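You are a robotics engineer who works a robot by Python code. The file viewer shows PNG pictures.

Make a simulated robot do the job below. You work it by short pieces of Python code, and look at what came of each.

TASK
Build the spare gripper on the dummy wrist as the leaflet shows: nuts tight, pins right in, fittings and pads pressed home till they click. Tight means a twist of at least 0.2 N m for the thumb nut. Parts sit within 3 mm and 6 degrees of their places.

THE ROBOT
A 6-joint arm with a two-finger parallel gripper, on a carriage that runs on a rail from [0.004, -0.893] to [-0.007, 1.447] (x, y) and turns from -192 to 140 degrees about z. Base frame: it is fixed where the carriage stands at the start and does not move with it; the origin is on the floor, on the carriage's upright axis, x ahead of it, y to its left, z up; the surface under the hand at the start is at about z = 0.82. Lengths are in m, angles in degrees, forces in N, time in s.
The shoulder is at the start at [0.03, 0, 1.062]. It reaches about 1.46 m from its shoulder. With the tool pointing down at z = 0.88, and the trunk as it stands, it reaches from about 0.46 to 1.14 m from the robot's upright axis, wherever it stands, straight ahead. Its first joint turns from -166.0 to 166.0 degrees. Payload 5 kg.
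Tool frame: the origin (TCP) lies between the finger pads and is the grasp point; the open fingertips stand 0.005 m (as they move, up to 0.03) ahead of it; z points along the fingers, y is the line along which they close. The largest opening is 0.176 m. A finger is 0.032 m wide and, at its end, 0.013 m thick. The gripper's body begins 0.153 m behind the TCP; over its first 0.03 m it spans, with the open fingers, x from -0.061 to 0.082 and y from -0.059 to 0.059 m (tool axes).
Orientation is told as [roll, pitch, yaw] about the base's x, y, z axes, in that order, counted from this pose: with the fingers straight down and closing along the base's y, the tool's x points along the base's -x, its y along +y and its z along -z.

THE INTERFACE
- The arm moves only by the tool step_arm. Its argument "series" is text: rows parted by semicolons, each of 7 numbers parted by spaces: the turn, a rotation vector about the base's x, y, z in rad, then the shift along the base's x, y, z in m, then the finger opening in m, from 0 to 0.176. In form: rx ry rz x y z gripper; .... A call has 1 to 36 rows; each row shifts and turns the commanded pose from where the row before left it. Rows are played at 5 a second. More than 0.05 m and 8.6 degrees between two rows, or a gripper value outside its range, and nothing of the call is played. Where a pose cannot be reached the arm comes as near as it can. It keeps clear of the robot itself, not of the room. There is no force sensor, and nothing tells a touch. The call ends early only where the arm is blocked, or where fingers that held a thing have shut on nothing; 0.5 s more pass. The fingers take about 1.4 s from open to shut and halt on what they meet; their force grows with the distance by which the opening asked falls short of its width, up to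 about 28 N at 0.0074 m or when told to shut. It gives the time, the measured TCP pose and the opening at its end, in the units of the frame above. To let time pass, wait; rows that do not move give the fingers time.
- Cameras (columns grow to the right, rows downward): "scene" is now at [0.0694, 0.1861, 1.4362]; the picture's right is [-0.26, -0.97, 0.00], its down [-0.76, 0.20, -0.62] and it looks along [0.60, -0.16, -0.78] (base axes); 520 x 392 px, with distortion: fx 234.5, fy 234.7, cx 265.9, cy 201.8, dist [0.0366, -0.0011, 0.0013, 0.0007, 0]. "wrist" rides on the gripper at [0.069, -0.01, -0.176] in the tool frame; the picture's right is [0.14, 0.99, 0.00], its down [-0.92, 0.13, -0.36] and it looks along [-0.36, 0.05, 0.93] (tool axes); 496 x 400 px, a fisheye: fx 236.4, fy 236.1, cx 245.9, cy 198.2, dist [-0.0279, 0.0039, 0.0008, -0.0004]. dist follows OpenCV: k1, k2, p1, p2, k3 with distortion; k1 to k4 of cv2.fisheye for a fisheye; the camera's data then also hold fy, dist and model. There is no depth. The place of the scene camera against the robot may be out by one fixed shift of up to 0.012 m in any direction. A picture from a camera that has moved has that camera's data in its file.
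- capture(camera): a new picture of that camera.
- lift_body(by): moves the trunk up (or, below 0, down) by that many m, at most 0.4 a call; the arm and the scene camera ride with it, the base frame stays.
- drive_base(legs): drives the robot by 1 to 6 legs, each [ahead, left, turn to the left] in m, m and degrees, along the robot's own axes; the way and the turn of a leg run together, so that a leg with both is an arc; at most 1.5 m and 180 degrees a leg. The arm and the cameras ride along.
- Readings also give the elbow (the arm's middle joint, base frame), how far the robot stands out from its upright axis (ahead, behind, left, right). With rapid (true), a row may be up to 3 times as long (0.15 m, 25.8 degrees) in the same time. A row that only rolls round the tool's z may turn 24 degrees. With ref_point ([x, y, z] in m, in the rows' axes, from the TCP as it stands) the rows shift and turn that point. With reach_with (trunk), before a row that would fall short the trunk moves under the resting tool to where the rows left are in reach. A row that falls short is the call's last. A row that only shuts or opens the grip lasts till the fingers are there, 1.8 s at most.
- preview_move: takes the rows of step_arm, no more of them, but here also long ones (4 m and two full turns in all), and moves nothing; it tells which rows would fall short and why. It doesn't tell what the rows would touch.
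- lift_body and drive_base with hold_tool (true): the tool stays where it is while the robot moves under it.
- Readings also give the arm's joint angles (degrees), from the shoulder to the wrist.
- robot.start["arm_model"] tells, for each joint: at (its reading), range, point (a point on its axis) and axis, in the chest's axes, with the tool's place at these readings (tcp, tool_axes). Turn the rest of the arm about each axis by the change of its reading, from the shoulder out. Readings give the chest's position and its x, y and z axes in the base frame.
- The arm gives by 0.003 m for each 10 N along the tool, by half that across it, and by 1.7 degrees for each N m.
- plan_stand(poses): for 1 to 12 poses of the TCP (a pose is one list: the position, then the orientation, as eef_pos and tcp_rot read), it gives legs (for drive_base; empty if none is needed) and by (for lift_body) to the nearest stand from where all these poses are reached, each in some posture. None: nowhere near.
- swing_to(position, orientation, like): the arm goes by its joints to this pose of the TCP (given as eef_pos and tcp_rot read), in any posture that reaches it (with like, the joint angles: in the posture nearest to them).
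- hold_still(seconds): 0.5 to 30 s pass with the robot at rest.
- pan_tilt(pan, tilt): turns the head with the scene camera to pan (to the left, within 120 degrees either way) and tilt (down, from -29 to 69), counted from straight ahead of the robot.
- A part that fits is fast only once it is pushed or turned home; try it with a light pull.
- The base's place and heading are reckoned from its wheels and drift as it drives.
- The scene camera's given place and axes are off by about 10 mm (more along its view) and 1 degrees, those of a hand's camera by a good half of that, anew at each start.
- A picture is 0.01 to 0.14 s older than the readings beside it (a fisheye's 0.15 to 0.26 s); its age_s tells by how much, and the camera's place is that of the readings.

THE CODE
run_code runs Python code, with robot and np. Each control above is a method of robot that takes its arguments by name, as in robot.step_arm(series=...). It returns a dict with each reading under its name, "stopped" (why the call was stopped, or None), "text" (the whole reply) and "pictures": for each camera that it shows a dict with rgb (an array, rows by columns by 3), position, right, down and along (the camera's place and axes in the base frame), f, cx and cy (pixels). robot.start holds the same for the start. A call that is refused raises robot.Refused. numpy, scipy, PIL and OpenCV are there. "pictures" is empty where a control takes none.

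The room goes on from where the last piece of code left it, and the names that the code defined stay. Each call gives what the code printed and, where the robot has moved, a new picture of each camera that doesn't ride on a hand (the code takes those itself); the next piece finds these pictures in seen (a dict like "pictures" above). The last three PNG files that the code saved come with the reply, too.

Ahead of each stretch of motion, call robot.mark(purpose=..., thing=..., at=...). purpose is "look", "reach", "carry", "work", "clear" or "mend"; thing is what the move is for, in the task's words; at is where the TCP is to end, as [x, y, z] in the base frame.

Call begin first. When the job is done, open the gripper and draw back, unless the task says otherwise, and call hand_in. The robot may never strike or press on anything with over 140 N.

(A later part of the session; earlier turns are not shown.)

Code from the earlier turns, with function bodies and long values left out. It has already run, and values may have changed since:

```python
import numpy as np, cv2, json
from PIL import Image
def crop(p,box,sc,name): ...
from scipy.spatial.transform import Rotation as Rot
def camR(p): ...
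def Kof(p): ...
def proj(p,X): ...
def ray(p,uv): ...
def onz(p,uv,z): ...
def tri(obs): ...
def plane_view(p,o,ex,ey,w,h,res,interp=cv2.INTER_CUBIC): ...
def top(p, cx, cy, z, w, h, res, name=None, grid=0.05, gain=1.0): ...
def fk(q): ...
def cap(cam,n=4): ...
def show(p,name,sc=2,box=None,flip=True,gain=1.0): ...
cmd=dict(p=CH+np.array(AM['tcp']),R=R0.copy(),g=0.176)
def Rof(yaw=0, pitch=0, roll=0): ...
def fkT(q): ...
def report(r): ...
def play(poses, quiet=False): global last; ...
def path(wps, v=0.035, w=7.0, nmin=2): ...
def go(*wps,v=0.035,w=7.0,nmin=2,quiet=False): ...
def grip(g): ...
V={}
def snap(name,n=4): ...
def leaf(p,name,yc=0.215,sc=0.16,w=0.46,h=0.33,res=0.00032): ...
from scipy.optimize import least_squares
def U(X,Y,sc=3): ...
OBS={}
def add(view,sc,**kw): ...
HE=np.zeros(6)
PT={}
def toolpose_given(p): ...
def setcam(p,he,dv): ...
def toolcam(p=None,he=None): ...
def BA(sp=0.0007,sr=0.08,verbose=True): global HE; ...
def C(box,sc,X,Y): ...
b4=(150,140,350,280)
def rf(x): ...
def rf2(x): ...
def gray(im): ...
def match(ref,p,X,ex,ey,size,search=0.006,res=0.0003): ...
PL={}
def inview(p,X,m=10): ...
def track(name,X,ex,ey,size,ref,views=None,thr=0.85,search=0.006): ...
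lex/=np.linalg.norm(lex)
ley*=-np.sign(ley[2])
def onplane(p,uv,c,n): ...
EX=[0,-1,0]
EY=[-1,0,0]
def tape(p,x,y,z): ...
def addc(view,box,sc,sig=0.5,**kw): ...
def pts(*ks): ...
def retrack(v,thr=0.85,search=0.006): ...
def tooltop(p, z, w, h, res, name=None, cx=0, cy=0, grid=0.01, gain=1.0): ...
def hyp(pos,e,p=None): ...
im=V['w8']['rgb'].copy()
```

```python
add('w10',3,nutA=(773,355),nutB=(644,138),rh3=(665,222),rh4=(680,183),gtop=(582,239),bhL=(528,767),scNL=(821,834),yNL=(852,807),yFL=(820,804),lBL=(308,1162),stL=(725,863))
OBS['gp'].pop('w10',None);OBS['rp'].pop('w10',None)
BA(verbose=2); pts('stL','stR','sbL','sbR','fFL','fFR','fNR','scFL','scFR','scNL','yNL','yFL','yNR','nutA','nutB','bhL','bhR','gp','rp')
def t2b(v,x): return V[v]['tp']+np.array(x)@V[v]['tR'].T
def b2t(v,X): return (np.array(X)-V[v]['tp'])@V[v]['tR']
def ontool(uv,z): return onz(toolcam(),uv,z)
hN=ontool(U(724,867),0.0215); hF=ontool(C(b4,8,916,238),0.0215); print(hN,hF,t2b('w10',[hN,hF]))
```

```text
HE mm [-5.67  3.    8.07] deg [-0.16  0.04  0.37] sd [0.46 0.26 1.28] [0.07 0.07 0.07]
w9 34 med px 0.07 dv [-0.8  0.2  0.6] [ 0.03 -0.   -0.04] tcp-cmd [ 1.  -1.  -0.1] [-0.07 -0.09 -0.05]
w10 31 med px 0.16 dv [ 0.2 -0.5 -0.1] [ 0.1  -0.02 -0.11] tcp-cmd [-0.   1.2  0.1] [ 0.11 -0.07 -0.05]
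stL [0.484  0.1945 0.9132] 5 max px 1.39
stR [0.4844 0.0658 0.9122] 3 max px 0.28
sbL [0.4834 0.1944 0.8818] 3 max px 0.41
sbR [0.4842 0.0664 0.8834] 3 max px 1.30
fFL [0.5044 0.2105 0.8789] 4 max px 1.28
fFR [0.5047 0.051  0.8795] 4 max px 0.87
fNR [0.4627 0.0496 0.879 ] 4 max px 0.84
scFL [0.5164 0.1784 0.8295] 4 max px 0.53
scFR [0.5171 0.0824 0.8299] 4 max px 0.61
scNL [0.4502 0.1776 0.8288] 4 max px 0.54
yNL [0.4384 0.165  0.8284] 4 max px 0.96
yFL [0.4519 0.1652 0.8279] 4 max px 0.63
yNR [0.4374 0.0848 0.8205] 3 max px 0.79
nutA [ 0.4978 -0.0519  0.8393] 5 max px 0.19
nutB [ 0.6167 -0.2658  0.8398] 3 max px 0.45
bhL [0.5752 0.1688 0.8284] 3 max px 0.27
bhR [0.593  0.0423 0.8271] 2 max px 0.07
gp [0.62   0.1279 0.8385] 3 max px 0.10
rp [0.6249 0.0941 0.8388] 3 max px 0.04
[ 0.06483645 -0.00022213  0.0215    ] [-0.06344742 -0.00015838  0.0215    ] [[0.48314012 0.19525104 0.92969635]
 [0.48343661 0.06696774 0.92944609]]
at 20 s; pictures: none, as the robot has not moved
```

```python
def locate(v,ref=None,sp=0.0007,sr=0.08):
    p=V[v]; retrack(v); ks=[k for k in OBS if v in OBS[k] and k in PT]
    P=np.array([PT[k] for k in ks]).reshape(-1,3); uv=np.array([OBS[k][v][0] for k in ks]).reshape(-1,2)
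    def res(dv):
        setcam(p,HE,dv); e=((proj(p,P)-uv)/0.25) if len(ks) else np.zeros((1,2)); n2=(e**2).sum(1,keepdims=True)+1e-12
        return np.r_[dv[:3]/sp,dv[3:]/np.radians(sr),(e*np.sqrt(4*np.log1p(n2/4)/n2)).ravel()]
    s=least_squares(res,np.zeros(6),x_scale=1e-3,diff_step=None); res(s.x)
    print(v,len(ks),'pts; tcp',np.round(p['tp'],4),'tcp-cmd',np.round((p['tp']-p['cmd']['p'])*1e3,1),'rot',np.round(Rot.from_matrix(p['tR']@p['cmd']['R'].T).as_rotvec(degrees=True),2),'dv',np.round(s.x[:3]*1e3,1))
def look(name): snap(name); locate(name); return V[name]
go(([0.4844,0.1282,0.9445],None,None),v=0.005)
look('w11'); print(t2b('w11',[hN,hF]))
tooltop(V['w11'],0.0215,0.05,0.04,0.00005,'b.png',cx=-0.065,gain=1.8,grid=0.005)
```

```text
t 21.5 cmd [0.4844 0.1282 0.9445] | eef-cmd mm [-0.1  0.5 -0.2] fk-cmd [-1.  -0.  -0.3] rot err [-0.   -0.11 -0.04] rot [0.0, 0.0, -89.8] gap 0.0399 q [23.4, 17.0, 0.0, 134.7, 0.1, 28.2, 66.4] trunk -0.029 stopped None
w11 20 pts; tcp [0.484  0.1289 0.9451] tcp-cmd [-0.4  0.7  0.6] rot [-0.19 -0.1   0.11] dv [-2.3 -0.4 -0.6]
[[0.48354792 0.19362519 0.92340075]
 [0.4841918  0.06534361 0.92382385]]
at 22 s; pictures: scene, b.png
```

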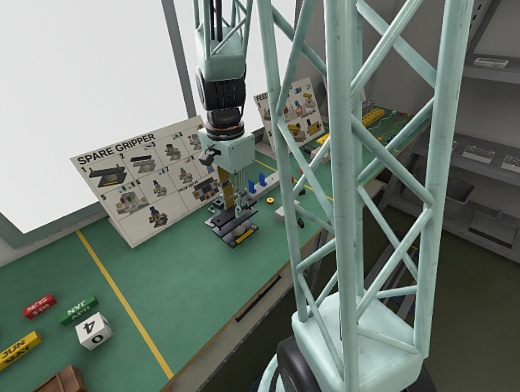

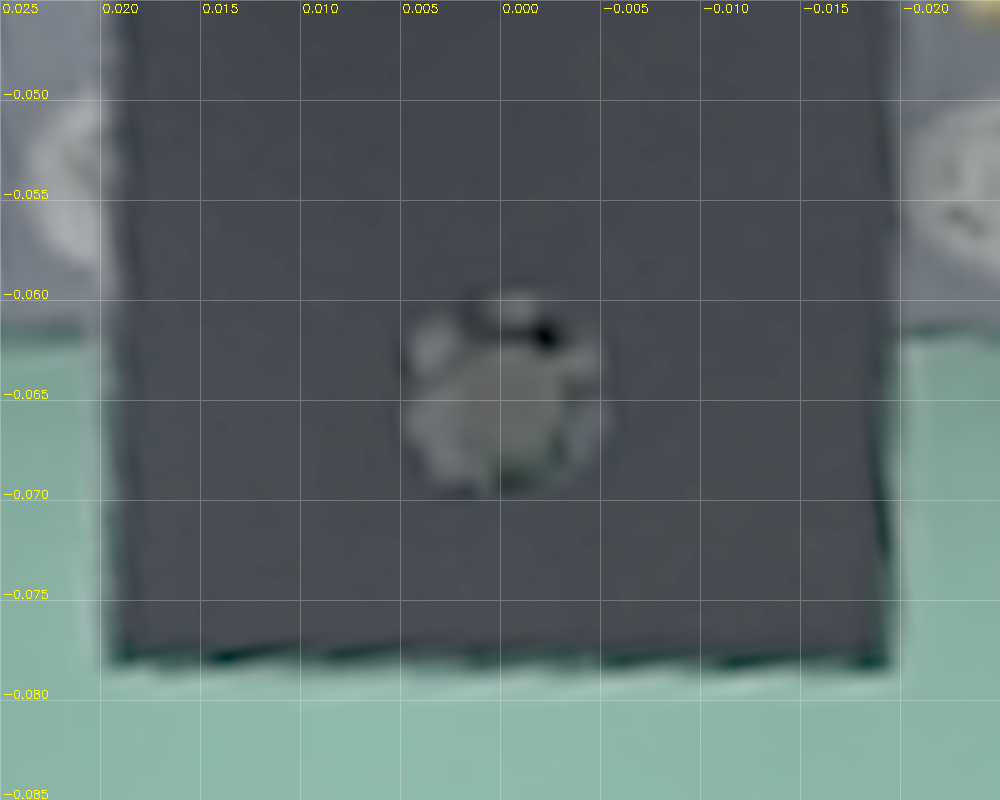

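```python
go(([0.4847,0.1287,0.9345],None,None),v=0.004)
look('w12'); print(t2b('w12',[hN,hF]))
tooltop(V['w12'],0.0215,0.08,0.17,0.00015,'b.png',gain=1.8,grid=0.01)
```

```text
t 22.9 cmd [0.4847 0.1287 0.9345] | eef-cmd mm [-0.3 -0.3 -0.4] fk-cmd [-0.8 -0.5 -0.3] rot err [-0.   -0.21 -0.03] rot [0.1, 0.0, -89.8] gap 0.0399 q [23.4, 17.9, 0.0, 135.2, 0.2, 26.7, 66.3] trunk -0.029 stopped None
w12 20 pts; tcp [0.4836 0.1296 0.9347] tcp-cmd [-1.1  0.9  0.2] rot [-0.16 -0.15  0.06] dv [-0.3 -0.8  0.4]
[[0.4832293  0.1943561  0.91303048]
 [0.48375738 0.06607379 0.91338197]]
at 23 s; pictures: scene, b.png
```

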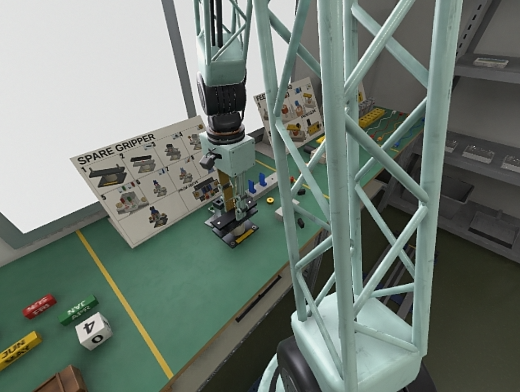

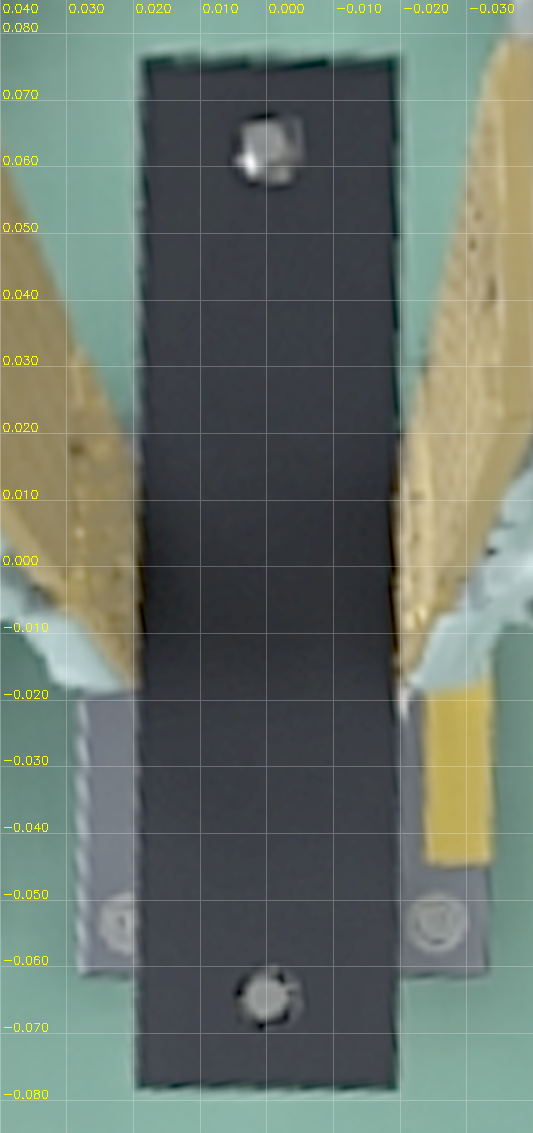

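```python
add('w2',3,soL=(688,944),soR=(778,943)); add('w3',3,soL=(1267,964),soR=(1328,927)); add('w9',3,soL=(622,263),soR=(627,226)); add('w10',3,soL=(487,613))
for k in('soL','soR'): print(tri([(V[v],o[0]) for v,o in OBS[k].items()]))
go(([0.4850,0.1287,0.909],None,None),v=0.008)
robot.mark(purpose='clear',thing='spacer plate',at=[0.49,0.128,0.95])
grip(0.056)
robot.mark(purpose='reach',thing='gripper body',at=[0.585,0.105,0.89])
go(([0.489,0.128,0.94],None,0.06),([0.54,0.116,0.955],-86,None),([0.585,0.105,0.94],-82,None),v=0.025)
look('w13'); show(V['w13'],'a.png',3)
```

```text
(array([0.58216046, 0.1222476 , 0.89094251]), [[-0.1, -0.1], [-0.2, -0.2], [0.2, -0.2], [0.1, 0.0]])
(array([0.58727426, 0.08938877, 0.89093337]), [[-0.0, -0.0], [0.2, -0.0], [-0.0, 0.1]])
t 24.2 cmd [0.485  0.1287 0.909 ] | eef-cmd mm [-0.3 -1.4  3. ] fk-cmd [-0.6 -1.   2.7] rot err [ 0.03 -0.01 -0.04] rot [-0.1, 0.1, -89.8] gap 0.0399 q [23.4, 20.1, 0.0, 136.0, 0.1, 23.9, 66.4] trunk -0.029 stopped None
t 25.0 cmd [0.485  0.1287 0.909 ] | eef-cmd mm [-0.2  1.5 -0.5] fk-cmd [-0.1 -0.3 -0.3] rot err [ 0.03 -0.01 -0.14] rot [-0.1, 0.0, -89.8] gap 0.0564 q [23.3, 20.4, 0.0, 136.1, 0.1, 23.5, 66.6] trunk -0.029 stopped None
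t 26.9 cmd [0.585 0.105 0.94 ] | eef-cmd mm [-2.  -0.6 -0.5] fk-cmd [-1.2 -1.7 -0.7] rot err [ 0.25  0.33 -0.26] rot [-0.3, 0.4, -82.3] gap 0.0605 q [21.8, 23.7, 0.0, 122.6, 0.2, 34.1, 60.3] trunk -0.029 stopped None
w13 19 pts; tcp [0.5825 0.105  0.9399] tcp-cmd [-2.5 -0.  -0.1] rot [ 0.17  0.45 -0.11] dv [-0.9 -0.2 -0.5]
at 27 s; pictures: scene, a.png
```

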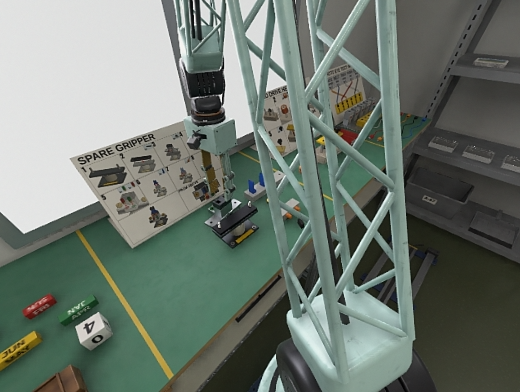

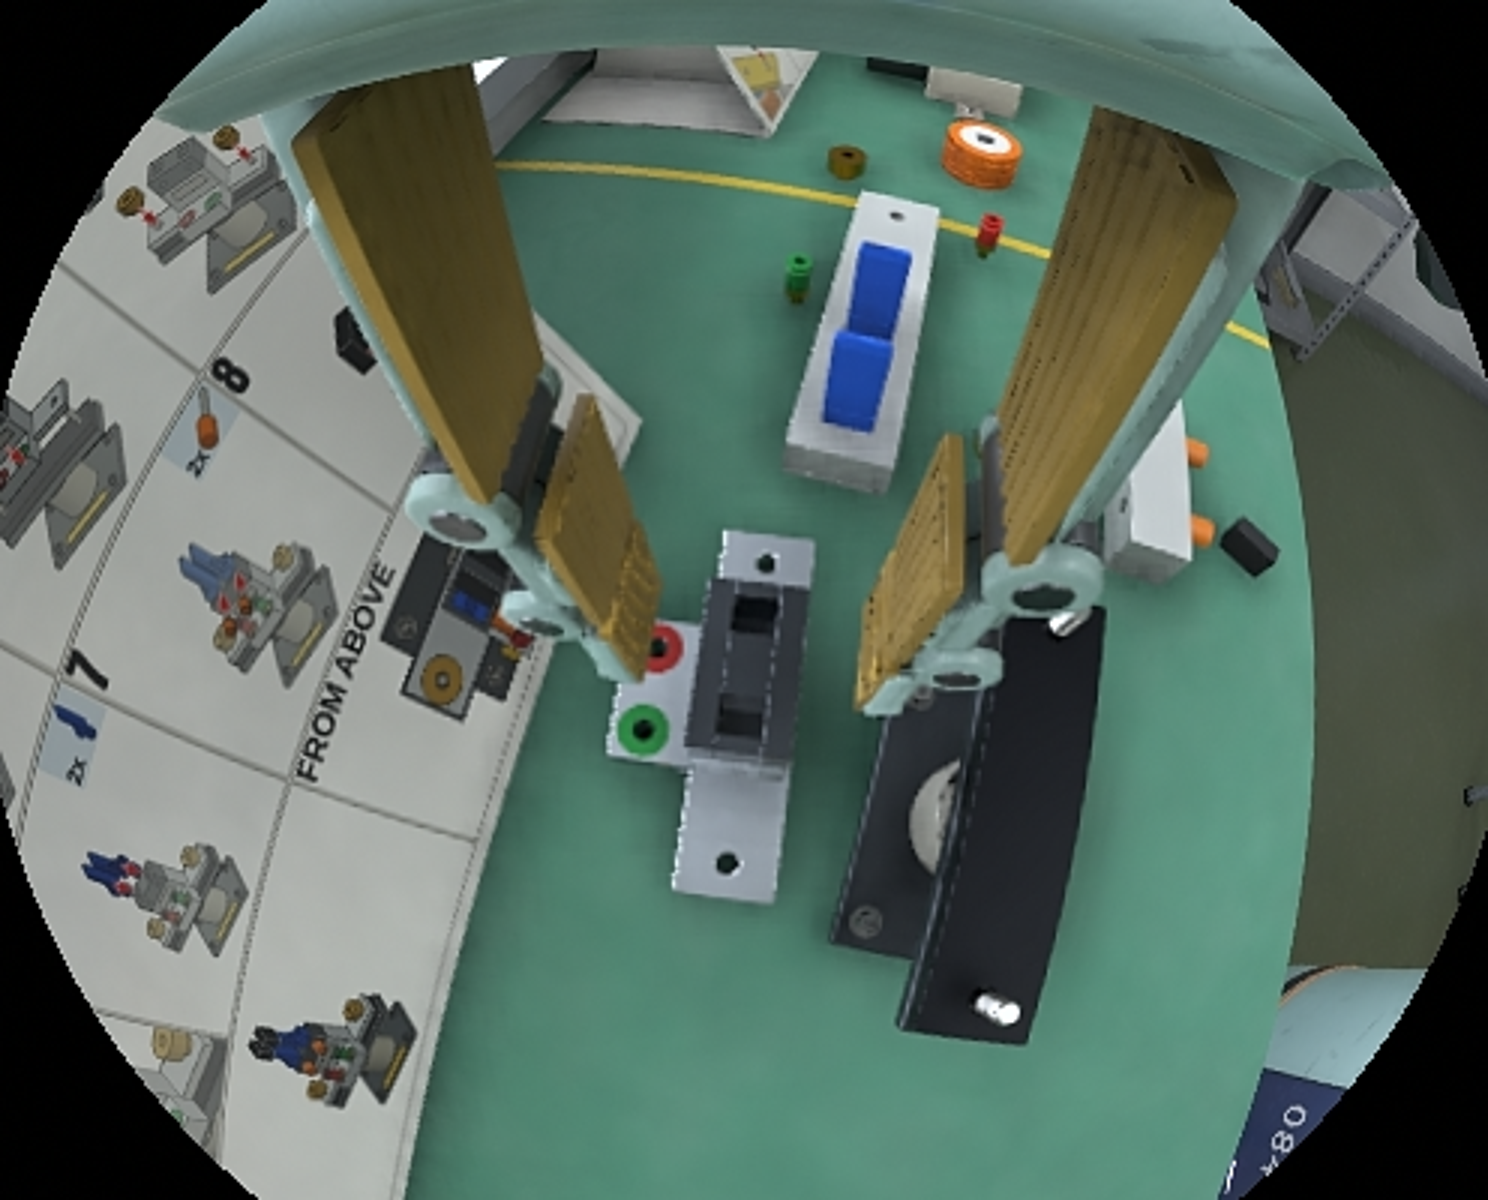

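```python
add('w13',3,bhL=(727,863),bhR=(766,563),scFL=(866,921),nutB=(847,155),gtop=(799,260),rh4=(897,216),lBR=(642,422),stL=(1009,1013))
BA(verbose=3); pts('stL','stR','sbL','sbR','nutA','nutB','bhL','bhR','gp','rp','soL','soR','gtop')
top(V['w13'],0.585,0.105,0.891,0.1,0.07,0.0001,'a.png',0.01,1.5)
top(V['w2'],0.585,0.105,0.891,0.1,0.07,0.0001,'b.png',0.01,1.5)
Image.fromarray(plane_view(V['w13'],PT['lBR']-lex*0.2-ley*0.1,lex,ley,0.24,0.2,0.0002)).save('c.png')
```

```text
HE mm [-5.75  2.77  9.2 ] deg [-0.23 -0.08  0.3 ] sd [0.38 0.23 1.17] [0.06 0.06 0.06]
w11 20 med px 0.05 dv [-1.6 -0.1 -0.6] [-0.    0.05 -0.01] tcp-cmd [0.3 1.  0.6] [-0.09 -0.13  0.08]
w12 20 med px 0.14 dv [ 0.4 -0.5  0.4] [-0.13 -0.02  0.06] tcp-cmd [-0.4  1.2  0.2] [-0.03 -0.18  0.01]
w13 27 med px 0.07 dv [-0.4  0.2 -0.3] [-0.06  0.02  0.03] tcp-cmd [-1.9  0.4  0.1] [ 0.24  0.42 -0.17]
stL [0.4845 0.1941 0.9123] 6 max px 1.30
stR [0.4853 0.0656 0.9114] 3 max px 0.21
sbL [0.4841 0.1941 0.8809] 3 max px 0.38
sbR [0.4852 0.0663 0.8826] 3 max px 1.31
nutA [ 0.4989 -0.0518  0.8387] 5 max px 0.31
nutB [ 0.618  -0.2653  0.8388] 4 max px 0.47
bhL [0.5759 0.1688 0.8277] 4 max px 0.26
bhR [0.5941 0.0425 0.8273] 3 max px 0.17
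gp [0.6209 0.128  0.8379] 4 max px 0.12
rp [0.6258 0.0942 0.8381] 3 max px 0.05
soL [0.583  0.1222 0.8901] 4 max px 0.37
soR [0.5881 0.0894 0.8904] 3 max px 0.10
gtop [ 0.6203 -0.1239  0.8523] 4 max px 0.32
at 27 s; pictures: a.png, b.png, c.png
```

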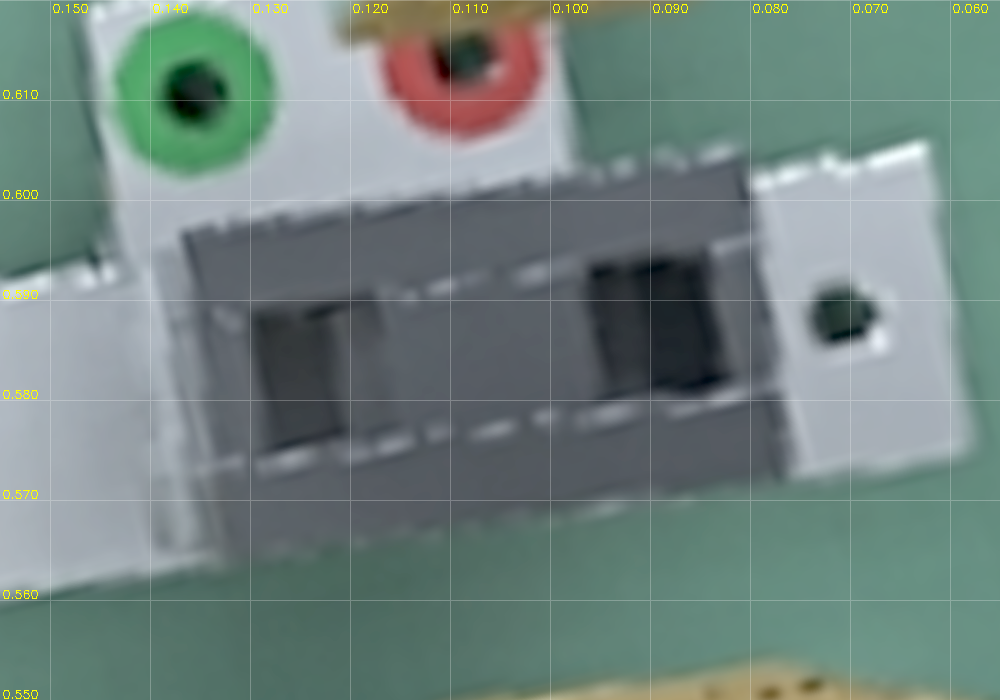

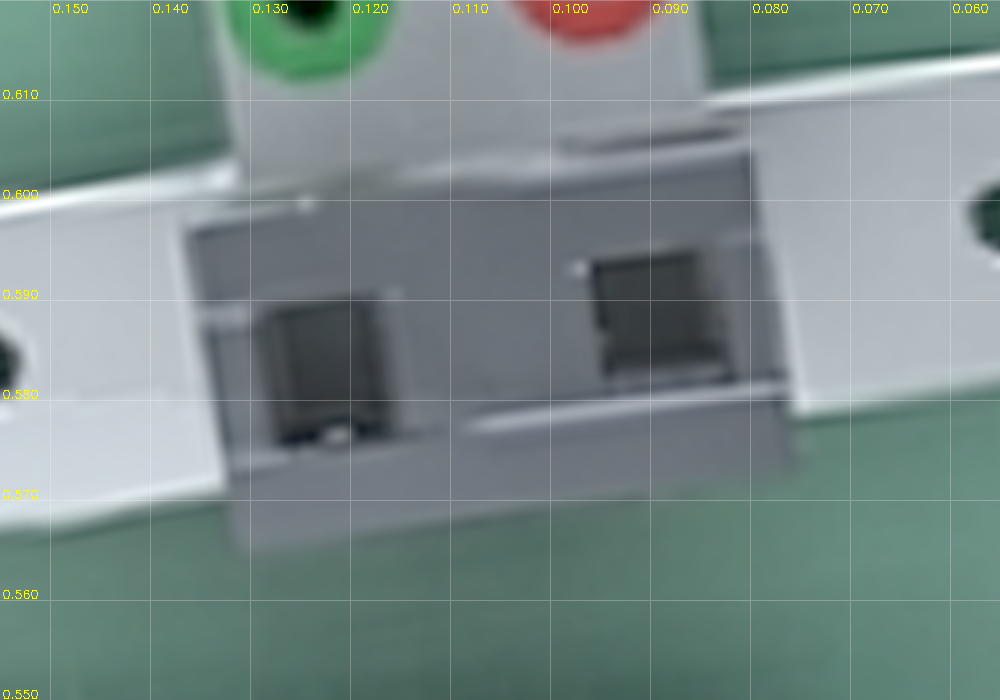

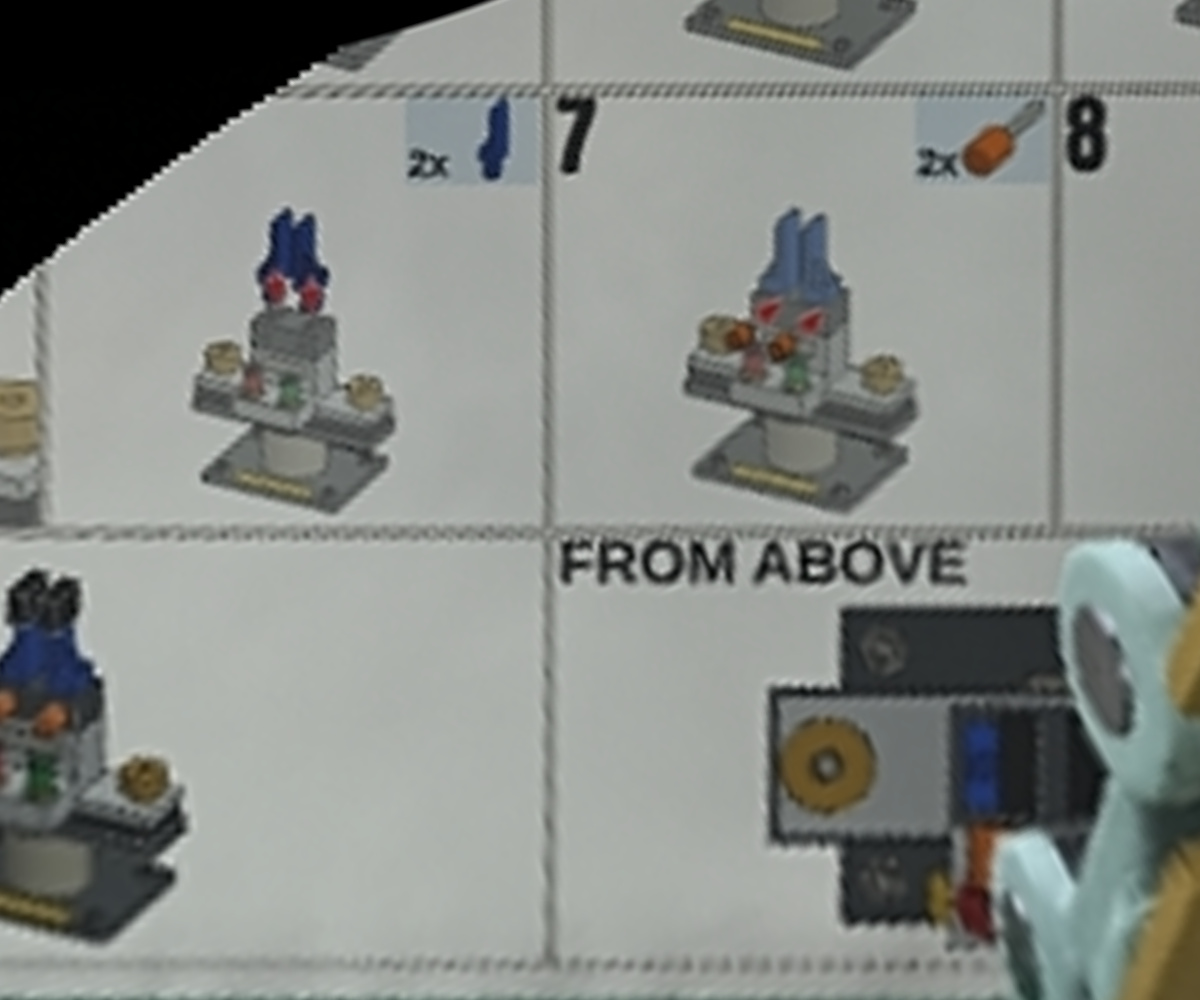

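```python
go(([0.5865,0.1055,0.887],-81.7,0.052),v=0.02)
look('w14')
Y,sc=match(V['w13'],V['w14'],PT['bhL'],EX,EY,0.03); print(Y-PT['bhL'],sc, b2t('w14',[PT['bhL'],PT['bhR']]))
BODY={k:PT[k].copy() for k in('bhL','bhR','gp','rp','soL','soR')}
for k in('gp','rp'): PL.pop(k)
if sc>0.8 and np.linalg.norm(Y-PT['bhL'])<0.002:
    grip(0.015); look('w15')
k=list(V)[-1]
tooltop(V[k],V[k]['tp'][2]-0.8277,0.12,0.18,0.0002,'a.png',gain=1.3)
```

```text
t 28.3 cmd [0.5865 0.1055 0.887 ] | eef-cmd mm [ 0.9 -0.1 -0. ] fk-cmd [ 0.1 -1.4  0. ] rot err [ 0.08  0.08 -0.39] rot [-0.2, 0.2, -82.1] gap 0.0514 q [21.6, 27.8, 0.0, 124.5, 0.1, 27.8, 60.4] trunk -0.029 stopped None
w14 13 pts; tcp [0.5869 0.1057 0.8874] tcp-cmd [0.4 0.2 0.4] rot [ 0.    0.13 -0.19] dv [-0.2  0.   0.1]
[-1.82655171e-04 -3.48285086e-05  0.00000000e+00] 0.9709675 [[ 0.06396345 -0.00180974  0.05970369]
 [-0.06363847 -0.00161331  0.06008244]]
t 29.0 cmd [0.5865 0.1055 0.887 ] | eef-cmd mm [ 0.7 -0.  -0. ] fk-cmd [-0.8 -0.2 -0.4] rot err [0.07 0.19 0.1 ] rot [-0.2, 0.0, -81.7] gap 0.0342 q [21.5, 27.8, 0.0, 124.6, 0.0, 27.8, 60.1] trunk -0.029 stopped None
w15 12 pts; tcp [0.5862 0.1062 0.8873] tcp-cmd [-0.3  0.7  0.3] rot [-0.02  0.15  0.07] dv [-0.6  0.4  0.1]
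at 29 s; pictures: scene, a.png
```

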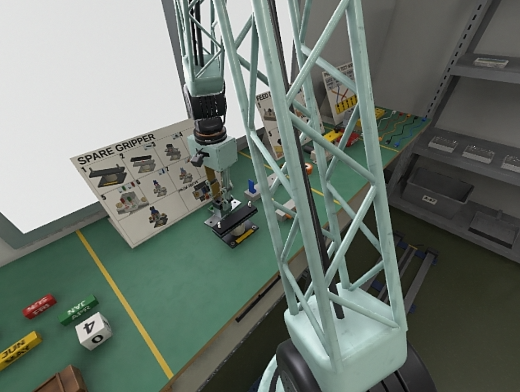

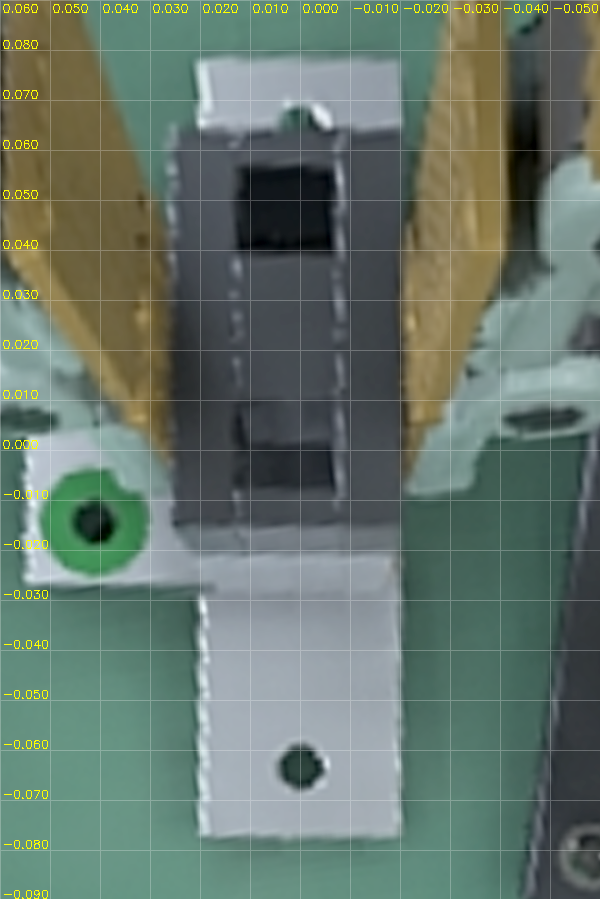

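```python
robot.mark(purpose='carry',thing='gripper body',at=[0.485,0.129,0.955])
go(([0.5865,0.1055,0.93],-80,None),([0.580,0.108,0.995],-62,None),([0.53,0.12,1.005],20,None),([0.4852,0.1288,0.988],90.25,None),w=7.5)
look('w16'); show(V['w16'],'a.png',3)
tooltop(V['w16'],0.0596,0.12,0.18,0.0002,'b.png',gain=1.3)
```

```text
t 34.7 cmd [0.4852 0.1288 0.988 ] | eef-cmd mm [-1.9 -0.9  0. ] fk-cmd [-1.4 -0.9 -0.4] rot err [ 0.08 -0.25 -0.4 ] rot [-0.1, 0.0, 90.0] gap 0.0342 q [23.5, 13.3, 0.0, 132.4, 0.3, 34.1, -113.6] trunk -0.029 stopped None
w16 9 pts; tcp [0.484  0.1248 0.9884] tcp-cmd [-1.2 -4.   0.4] rot [ 0.2  -0.18 -0.66] dv [ 0.1 -3.4 -0.2]
at 35 s; pictures: scene, a.png, b.png
```

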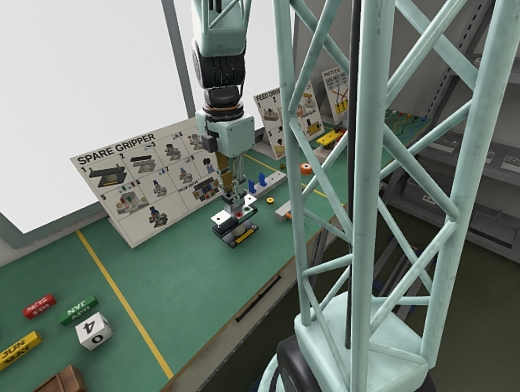

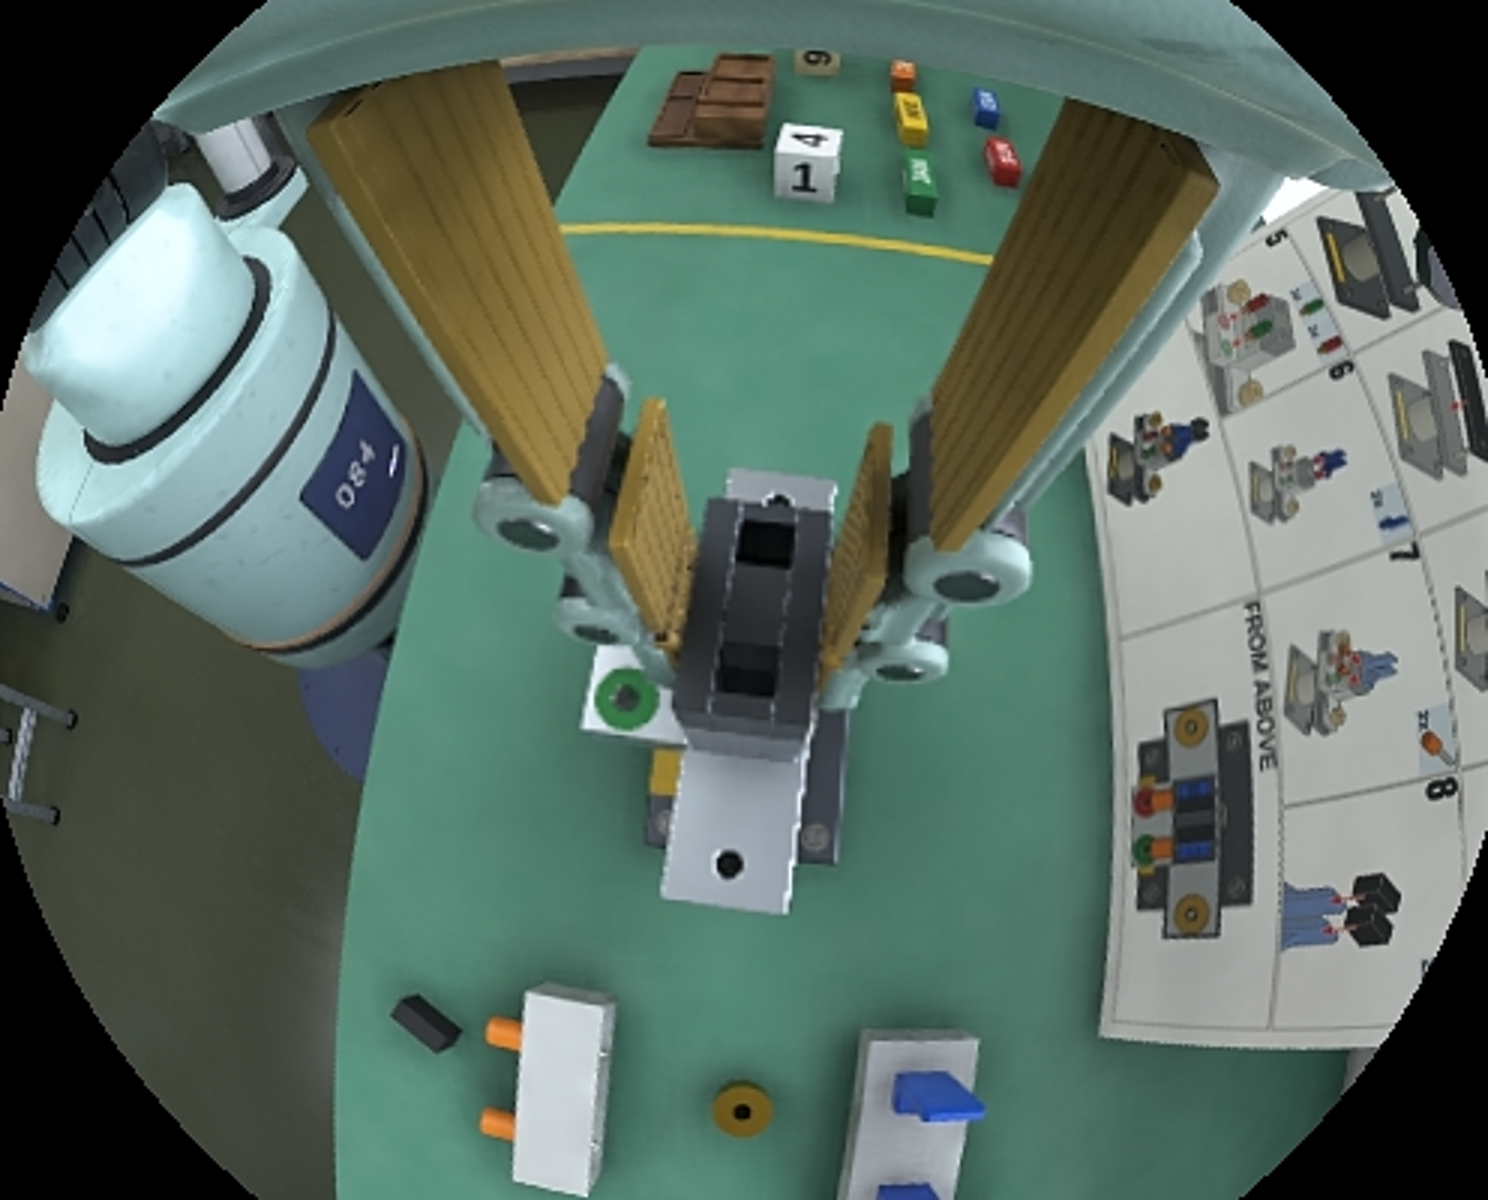

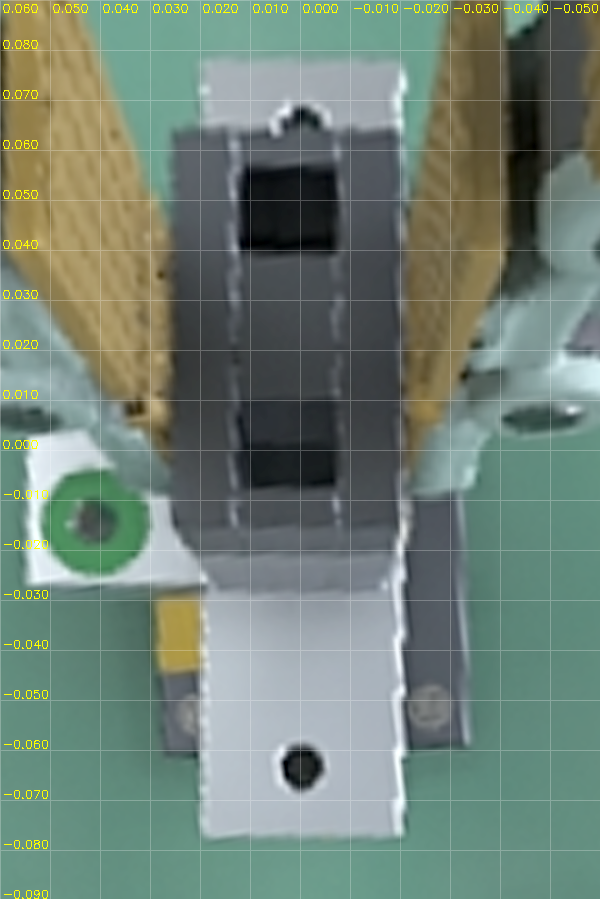

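```python
add('w16',3,nutA=(742,1112),scFR=(816,837),lBR=(1100,1037),yNR=(649,791))
retrack('w16',search=0.008)
BA(verbose=True); pts('stL','stR','sbL','sbR','nutA','nutB','scFL','scFR','scNL','bhL','bhR')
def blob(p,uv,rad,dark=True,ch=None):
    g=gray(p['rgb']) if ch is None else ch
    uv=np.array(uv,float)
    for _ in range(4):
        n=int(rad*6); xs=np.arange(-n,n+1)/6.; X,Y=np.meshgrid(xs,xs); a=cv2.remap(g,(X+uv[0]).astype(np.float32),(Y+uv[1]).astype(np.float32),cv2.INTER_LINEAR)
        r=np.hypot(X,Y); bg=np.median(a[(r>rad*0.85)&(r<rad)]); fg=np.median(a[r<rad*0.35]); w=np.clip(((a-bg)/(fg-bg)-0.3)/0.4,0,1)*(r<rad)
        uv=uv+[(w*X).sum()/w.sum(),(w*Y).sum()/w.sum()]
    return uv,2*np.sqrt(w.sum()/36/np.pi)
u,dpx=blob(V['w16'],U(730,863),8); zb=V['w15']['tp'][2]-PT['bhL'][2]
bN=ontool(u,zb); bF=bN-[0.128,0.0002,0]; print(bN,dpx,t2b('w16',[bN,bF]))
tooltop(V['w16'],0.0596,0.05,0.04,0.00005,'b.png',cx=-0.065,gain=2.2,grid=0.005)
top(V['w16'],0.484,0.11,0.829,0.12,0.12,0.00015,'c.png',0.01,1.4)
```

```text
HE mm [-4.6   2.61  7.65] deg [-0.25 -0.2   0.33] sd [0.31 0.21 1.1 ] [0.05 0.04 0.06]
w1 46 med px 0.17 dv [-0.   1.5 -0. ] [0.03 0.   0.08] tcp-cmd [0.3 3.  0.6] [ 0.03 -0.01  0.09]
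w2 46 med px 0.10 dv [0.3 0.  0.7] [-0.13  0.    0.04] tcp-cmd [-0.3  1.8  2.6] [-0.38  0.05  0.05]
w3 35 med px 0.15 dv [ 1.2  1.3 -0.6] [ 0.   -0.    0.11] tcp-cmd [-0.1  3.   0.7] [-0.11  0.06  0.01]
w4 37 med px 0.20 dv [ 0.5 -0.   0. ] [-0.   -0.13  0.02] tcp-cmd [-0.1  0.6  0.6] [-0.2  -0.41  0.05]
w5 15 med px 0.29 dv [-0.5 -1.  -0.2] [-0.1   0.14  0.1 ] tcp-cmd [-0.4  1.4  3.7] [ 0.28 -0.73  0.34]
w6 7 med px 0.10 dv [-0.2 -0.2 -0.5] [0.01 0.02 0.01] tcp-cmd [ 1.   1.7 -0.8] [-0.21  0.2  -0.12]
w7 5 med px 0.07 dv [0.7 0.2 0.6] [-0.04 -0.03  0.05] tcp-cmd [-0.1  2.4 -1. ] [-0.06 -0.05  0.22]
w8 4 med px 0.08 dv [ 0.3  0.5 -0.2] [0.01 0.01 0.03] tcp-cmd [ 0.   1.  -0.9] [0.04 0.03 0.17]
w9 36 med px 0.10 dv [-0.5  0.2  0.1] [ 0.11 -0.04 -0.06] tcp-cmd [ 1.3 -1.  -0.5] [ 0.01 -0.13 -0.07]
w10 32 med px 0.23 dv [ 0.7 -0.4 -0.1] [ 0.2  -0.05 -0.09] tcp-cmd [0.4 1.3 0.1] [ 0.22 -0.11 -0.03]
w11 20 med px 0.08 dv [-1.9 -0.2 -0.5] [-0.    0.05  0.  ] tcp-cmd [0.1 0.9 0.7] [-0.09 -0.13  0.09]
w12 20 med px 0.13 dv [ 0.1 -0.5  0.6] [-0.13 -0.02  0.07] tcp-cmd [-0.7  1.2  0.4] [-0.03 -0.18  0.02]
w13 27 med px 0.11 dv [-0.6  0.1 -0.2] [-0.04  0.01  0.06] tcp-cmd [-2.2  0.3  0.3] [ 0.26  0.41 -0.13]
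w14 13 med px 0.11 dv [-0.4 -0.1  0.3] [ 0.02 -0.02  0.03] tcp-cmd [0.1 0.  0.6] [ 0.01  0.13 -0.18]
w15 12 med px 0.07 dv [-0.8  0.2  0.3] [ 0.03 -0.02  0.01] tcp-cmd [-0.5  0.5  0.6] [-0.01  0.15  0.09]
w16 33 med px 0.35 dv [ 1.3 -1.7 -0.3] [ 0.11  0.07 -0.5 ] tcp-cmd [ 0.  -2.3  0.3] [ 0.3  -0.13 -0.9 ]
stL [0.4841 0.1946 0.914 ] 6 max px 1.45
stR [0.4849 0.066  0.913 ] 3 max px 0.23
sbL [0.4837 0.1945 0.8825] 3 max px 0.44
sbR [0.4848 0.0667 0.8843] 3 max px 1.33
nutA [ 0.4989 -0.0514  0.8407] 6 max px 2.81
nutB [ 0.6178 -0.2643  0.8414] 4 max px 0.59
scFL [0.5169 0.1786 0.8303] 5 max px 0.51
scFR [0.518  0.0825 0.8308] 5 max px 2.01
scNL [0.4508 0.1778 0.8296] 4 max px 0.57
bhL [0.5756 0.1692 0.8295] 4 max px 0.28
bhR [0.5938 0.043  0.8292] 3 max px 0.16
[ 0.06412428 -0.00045372  0.05805947] 8.95995 [[0.48508847 0.0626832  0.92990586]
 [0.48674308 0.19067085 0.9305868 ]]
at 35 s; pictures: b.png, c.png
```

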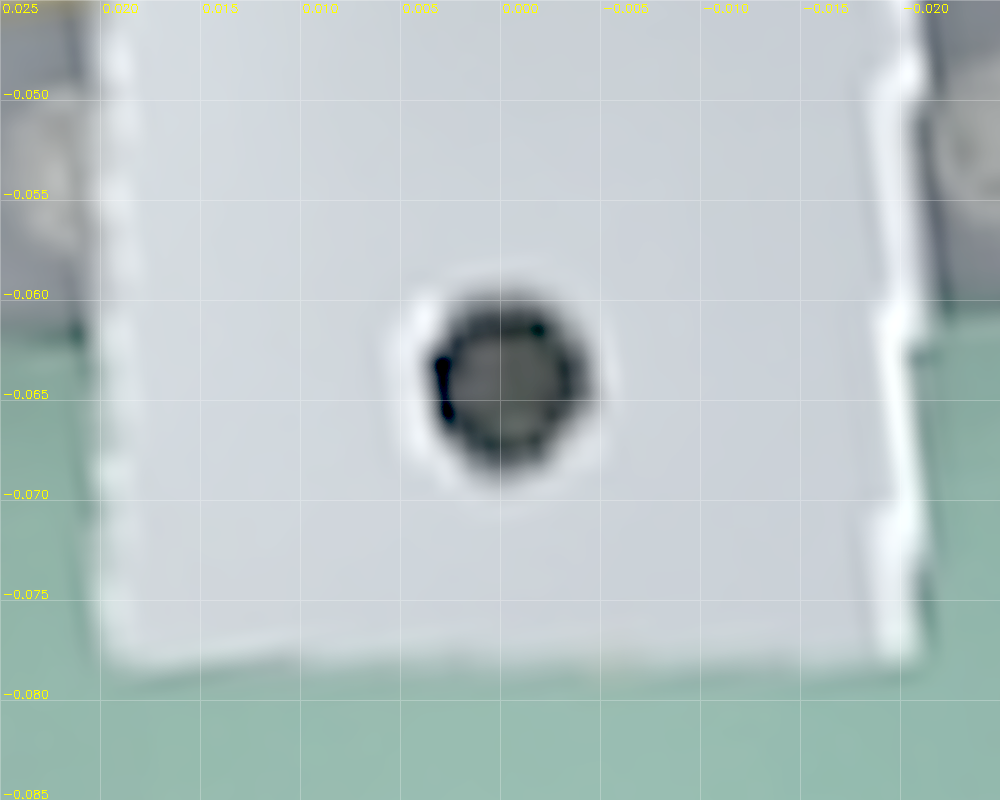

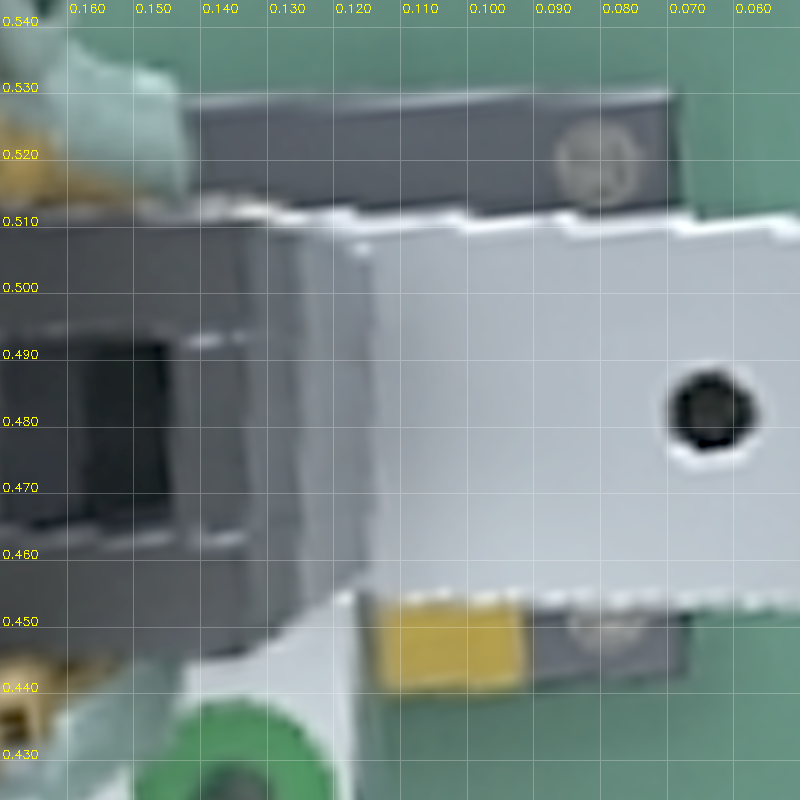

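```python
OBS['stR']['w16']=(proj(toolcam(),[0.0643,-0.0003,0.0596])[0],0.4)
BA(sp=0.0012,sr=0.3,verbose=True); pts('stL','stR','sbL','sbR','nutA','nutB','scFL','scFR','scNL','bhL','bhR','fFL','fFR','fNR')
zb=V['w15']['tp'][2]-PT['bhL'][2]
bN=ontool(u,zb); bF=bN-[0.128,0.0002,0]; print(bN,dpx,t2b('w16',[bN,bF]))
hN=ontool(U(724,867),0.0215); hF=ontool(C(b4,8,916,238),0.0215); print(hN,hF,t2b('w12',[hN,hF]))
top(V['w16'],0.484,0.11,0.829,0.12,0.12,0.00015,'c.png',0.01,1.4)
tooltop(V['w16'],zb,0.07,0.17,0.00014,'b.png',gain=1.3,grid=0.005)
```

```text
HE mm [-5.22  2.52  8.1 ] deg [-0.29 -0.11  0.29] sd [0.5  0.33 1.37] [0.09 0.1  0.08]
w1 46 med px 0.11 dv [ 0.5  0.9 -0.2] [0.03 0.01 0.04] tcp-cmd [0.8 2.4 0.4] [ 0.03 -0.01  0.05]
w2 46 med px 0.08 dv [ 0.3 -0.3  0.6] [-0.19 -0.11 -0.01] tcp-cmd [-0.3  1.4  2.5] [-0.44 -0.06 -0.01]
w3 35 med px 0.09 dv [ 1.1  0.9 -0.4] [ 0.17 -0.01  0.13] tcp-cmd [-0.2  2.6  0.9] [0.06 0.05 0.04]
w4 37 med px 0.10 dv [-0.4  0.  -0.2] [-0.01 -0.47  0.09] tcp-cmd [-1.   0.6  0.4] [-0.2  -0.75  0.12]
w5 15 med px 0.15 dv [-0.3 -0.9  0.1] [-0.26  0.47  0.06] tcp-cmd [-0.1  1.5  4. ] [ 0.12 -0.4   0.3 ]
w6 7 med px 0.07 dv [-0.3 -0.2 -0.4] [-0.03  0.05  0.04] tcp-cmd [ 1.   1.7 -0.7] [-0.25  0.24 -0.09]
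w7 5 med px 0.07 dv [0.4 0.2 0.5] [-0.17 -0.08  0.13] tcp-cmd [-0.3  2.4 -1.2] [-0.2 -0.1  0.3]
w8 4 med px 0.07 dv [ 0.4  0.4 -0.1] [ 0.06 -0.01  0.11] tcp-cmd [ 0.   0.9 -0.8] [0.09 0.01 0.25]
w9 36 med px 0.08 dv [-1.1  0.1  0.6] [ 0.28 -0.13  0.  ] tcp-cmd [ 0.8 -1.1 -0.1] [ 0.19 -0.22 -0.01]
w10 32 med px 0.07 dv [ 0.7 -0.7 -0.6] [ 0.36 -0.12 -0.09] tcp-cmd [ 0.4  1.  -0.4] [ 0.37 -0.18 -0.03]
w11 20 med px 0.04 dv [-1.7 -0.2 -0.3] [ 0.01  0.15 -0.02] tcp-cmd [0.2 0.9 0.9] [-0.08 -0.03  0.07]
w12 20 med px 0.04 dv [ 0.3 -0.6  0.3] [-0.21 -0.03  0.07] tcp-cmd [-0.5  1.1  0.1] [-0.11 -0.19  0.03]
w13 27 med px 0.08 dv [-0.3  0.  -0.3] [-0.04  0.06  0.06] tcp-cmd [-1.8  0.2  0.2] [ 0.25  0.46 -0.14]
w14 13 med px 0.08 dv [-0.  -0.2 -0. ] [ 0.06 -0.05  0.07] tcp-cmd [ 0.5 -0.1  0.2] [ 0.05  0.1  -0.14]
w15 12 med px 0.03 dv [-0.5  0.2 -0. ] [ 0.04 -0.04 -0.01] tcp-cmd [-0.2  0.5  0.3] [0.01 0.13 0.08]
w16 34 med px 0.10 dv [1.  0.4 0.5] [ 0.02  0.11 -1.15] tcp-cmd [-0.3 -0.2  1.1] [ 0.21 -0.09 -1.55]
stL [0.4842 0.1943 0.9127] 6 max px 1.16
stR [0.4843 0.0652 0.9115] 4 max px 1.03
sbL [0.4838 0.1944 0.8814] 3 max px 0.27
sbR [0.4849 0.0664 0.8829] 3 max px 1.22
nutA [ 0.4993 -0.0518  0.839 ] 6 max px 0.56
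nutB [ 0.6183 -0.2652  0.8396] 4 max px 0.34
scFL [0.5174 0.1783 0.8301] 5 max px 0.50
scFR [0.5184 0.0824 0.8298] 5 max px 0.51
scNL [0.4511 0.1778 0.8292] 4 max px 0.30
bhL [0.576  0.169  0.8287] 4 max px 0.30
bhR [0.5942 0.0427 0.8284] 3 max px 0.15
fFL [0.5052 0.2103 0.8793] 4 max px 0.49
fFR [0.5055 0.051  0.8791] 4 max px 0.92
fNR [0.4636 0.0498 0.879 ] 4 max px 0.72
[ 0.06385211 -0.00038661  0.05852516] 8.95995 [[0.48396932 0.06497726 0.93029864]
 [0.48707895 0.19293874 0.93077772]]
[ 0.06479172 -0.00028897  0.0215    ] [-6.37095593e-02 -3.07991371e-05  2.15000000e-02] [[0.4838183  0.19453876 0.91299402]
 [0.48447896 0.06603916 0.91324629]]
at 35 s; pictures: c.png, b.png
```

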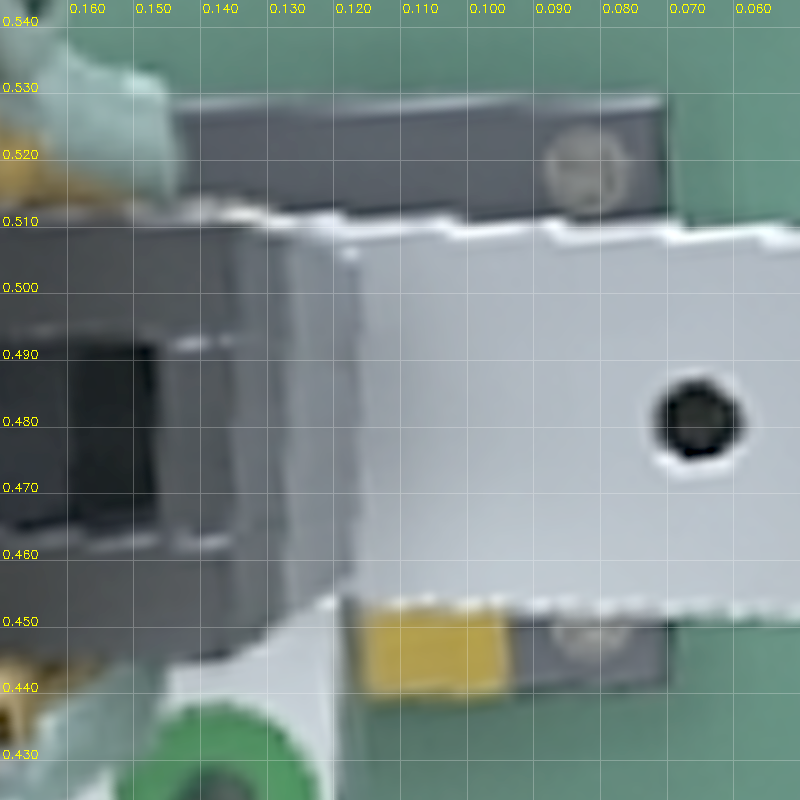

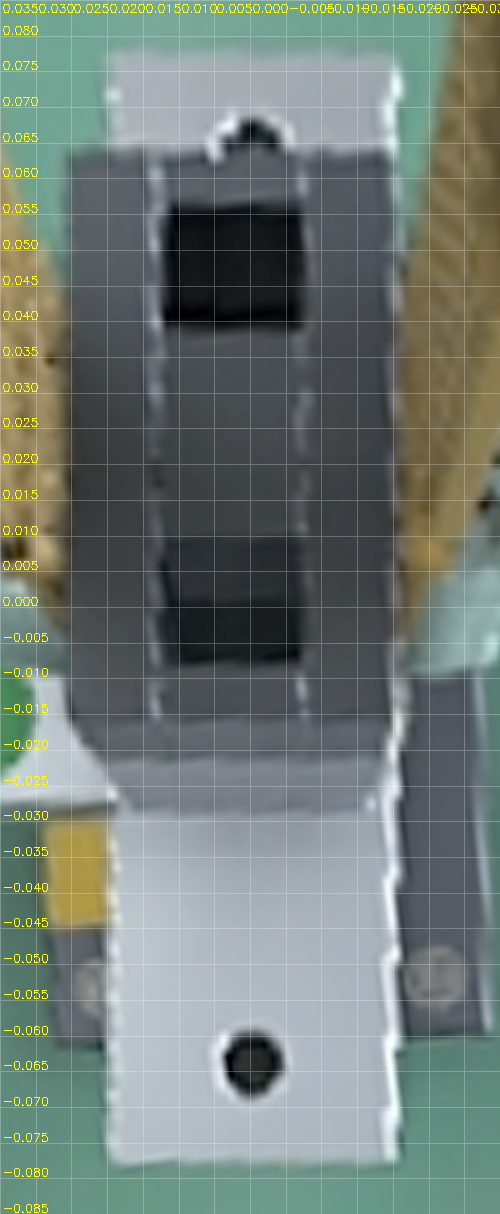

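```python
locate.__defaults__=(None,0.0012,0.45); BA.__defaults__=(0.0011,0.35,2)
def nudge(d,de=(0,0,0),v=0.005,g=None): return go((cmd['p']+np.array(d),cmd['e']+np.array(de),g),v=v)
nudge([-0.0013,0.0005,-0.0085],(1.66,0,0))
look('w17'); print(t2b('w17',[bN,bF]))
tooltop(V['w17'],zb,0.05,0.04,0.00005,'b.png',cx=-0.065,gain=2.2,grid=0.005)
```

```text
t 35.9 cmd [0.4839 0.1293 0.9795] | eef-cmd mm [0.2 1.  0.4] fk-cmd [0.1 0.2 0.3] rot err [-0.22 -0.12 -0.26] rot [-0.1, 0.2, 91.6] gap 0.0342 q [23.1, 13.9, 0.0, 132.9, -0.3, 33.0, -114.5] trunk -0.029 stopped None
w17 27 pts; tcp [0.4843 0.1306 0.981 ] tcp-cmd [0.4 1.3 1.5] rot [-0.04  0.21 -0.06] dv [ 0.2  1.4 -0.2]
[[0.48652302 0.0667628  0.92251176]
 [0.48260124 0.19470283 0.92242985]]
at 36 s; pictures: scene, b.png
```

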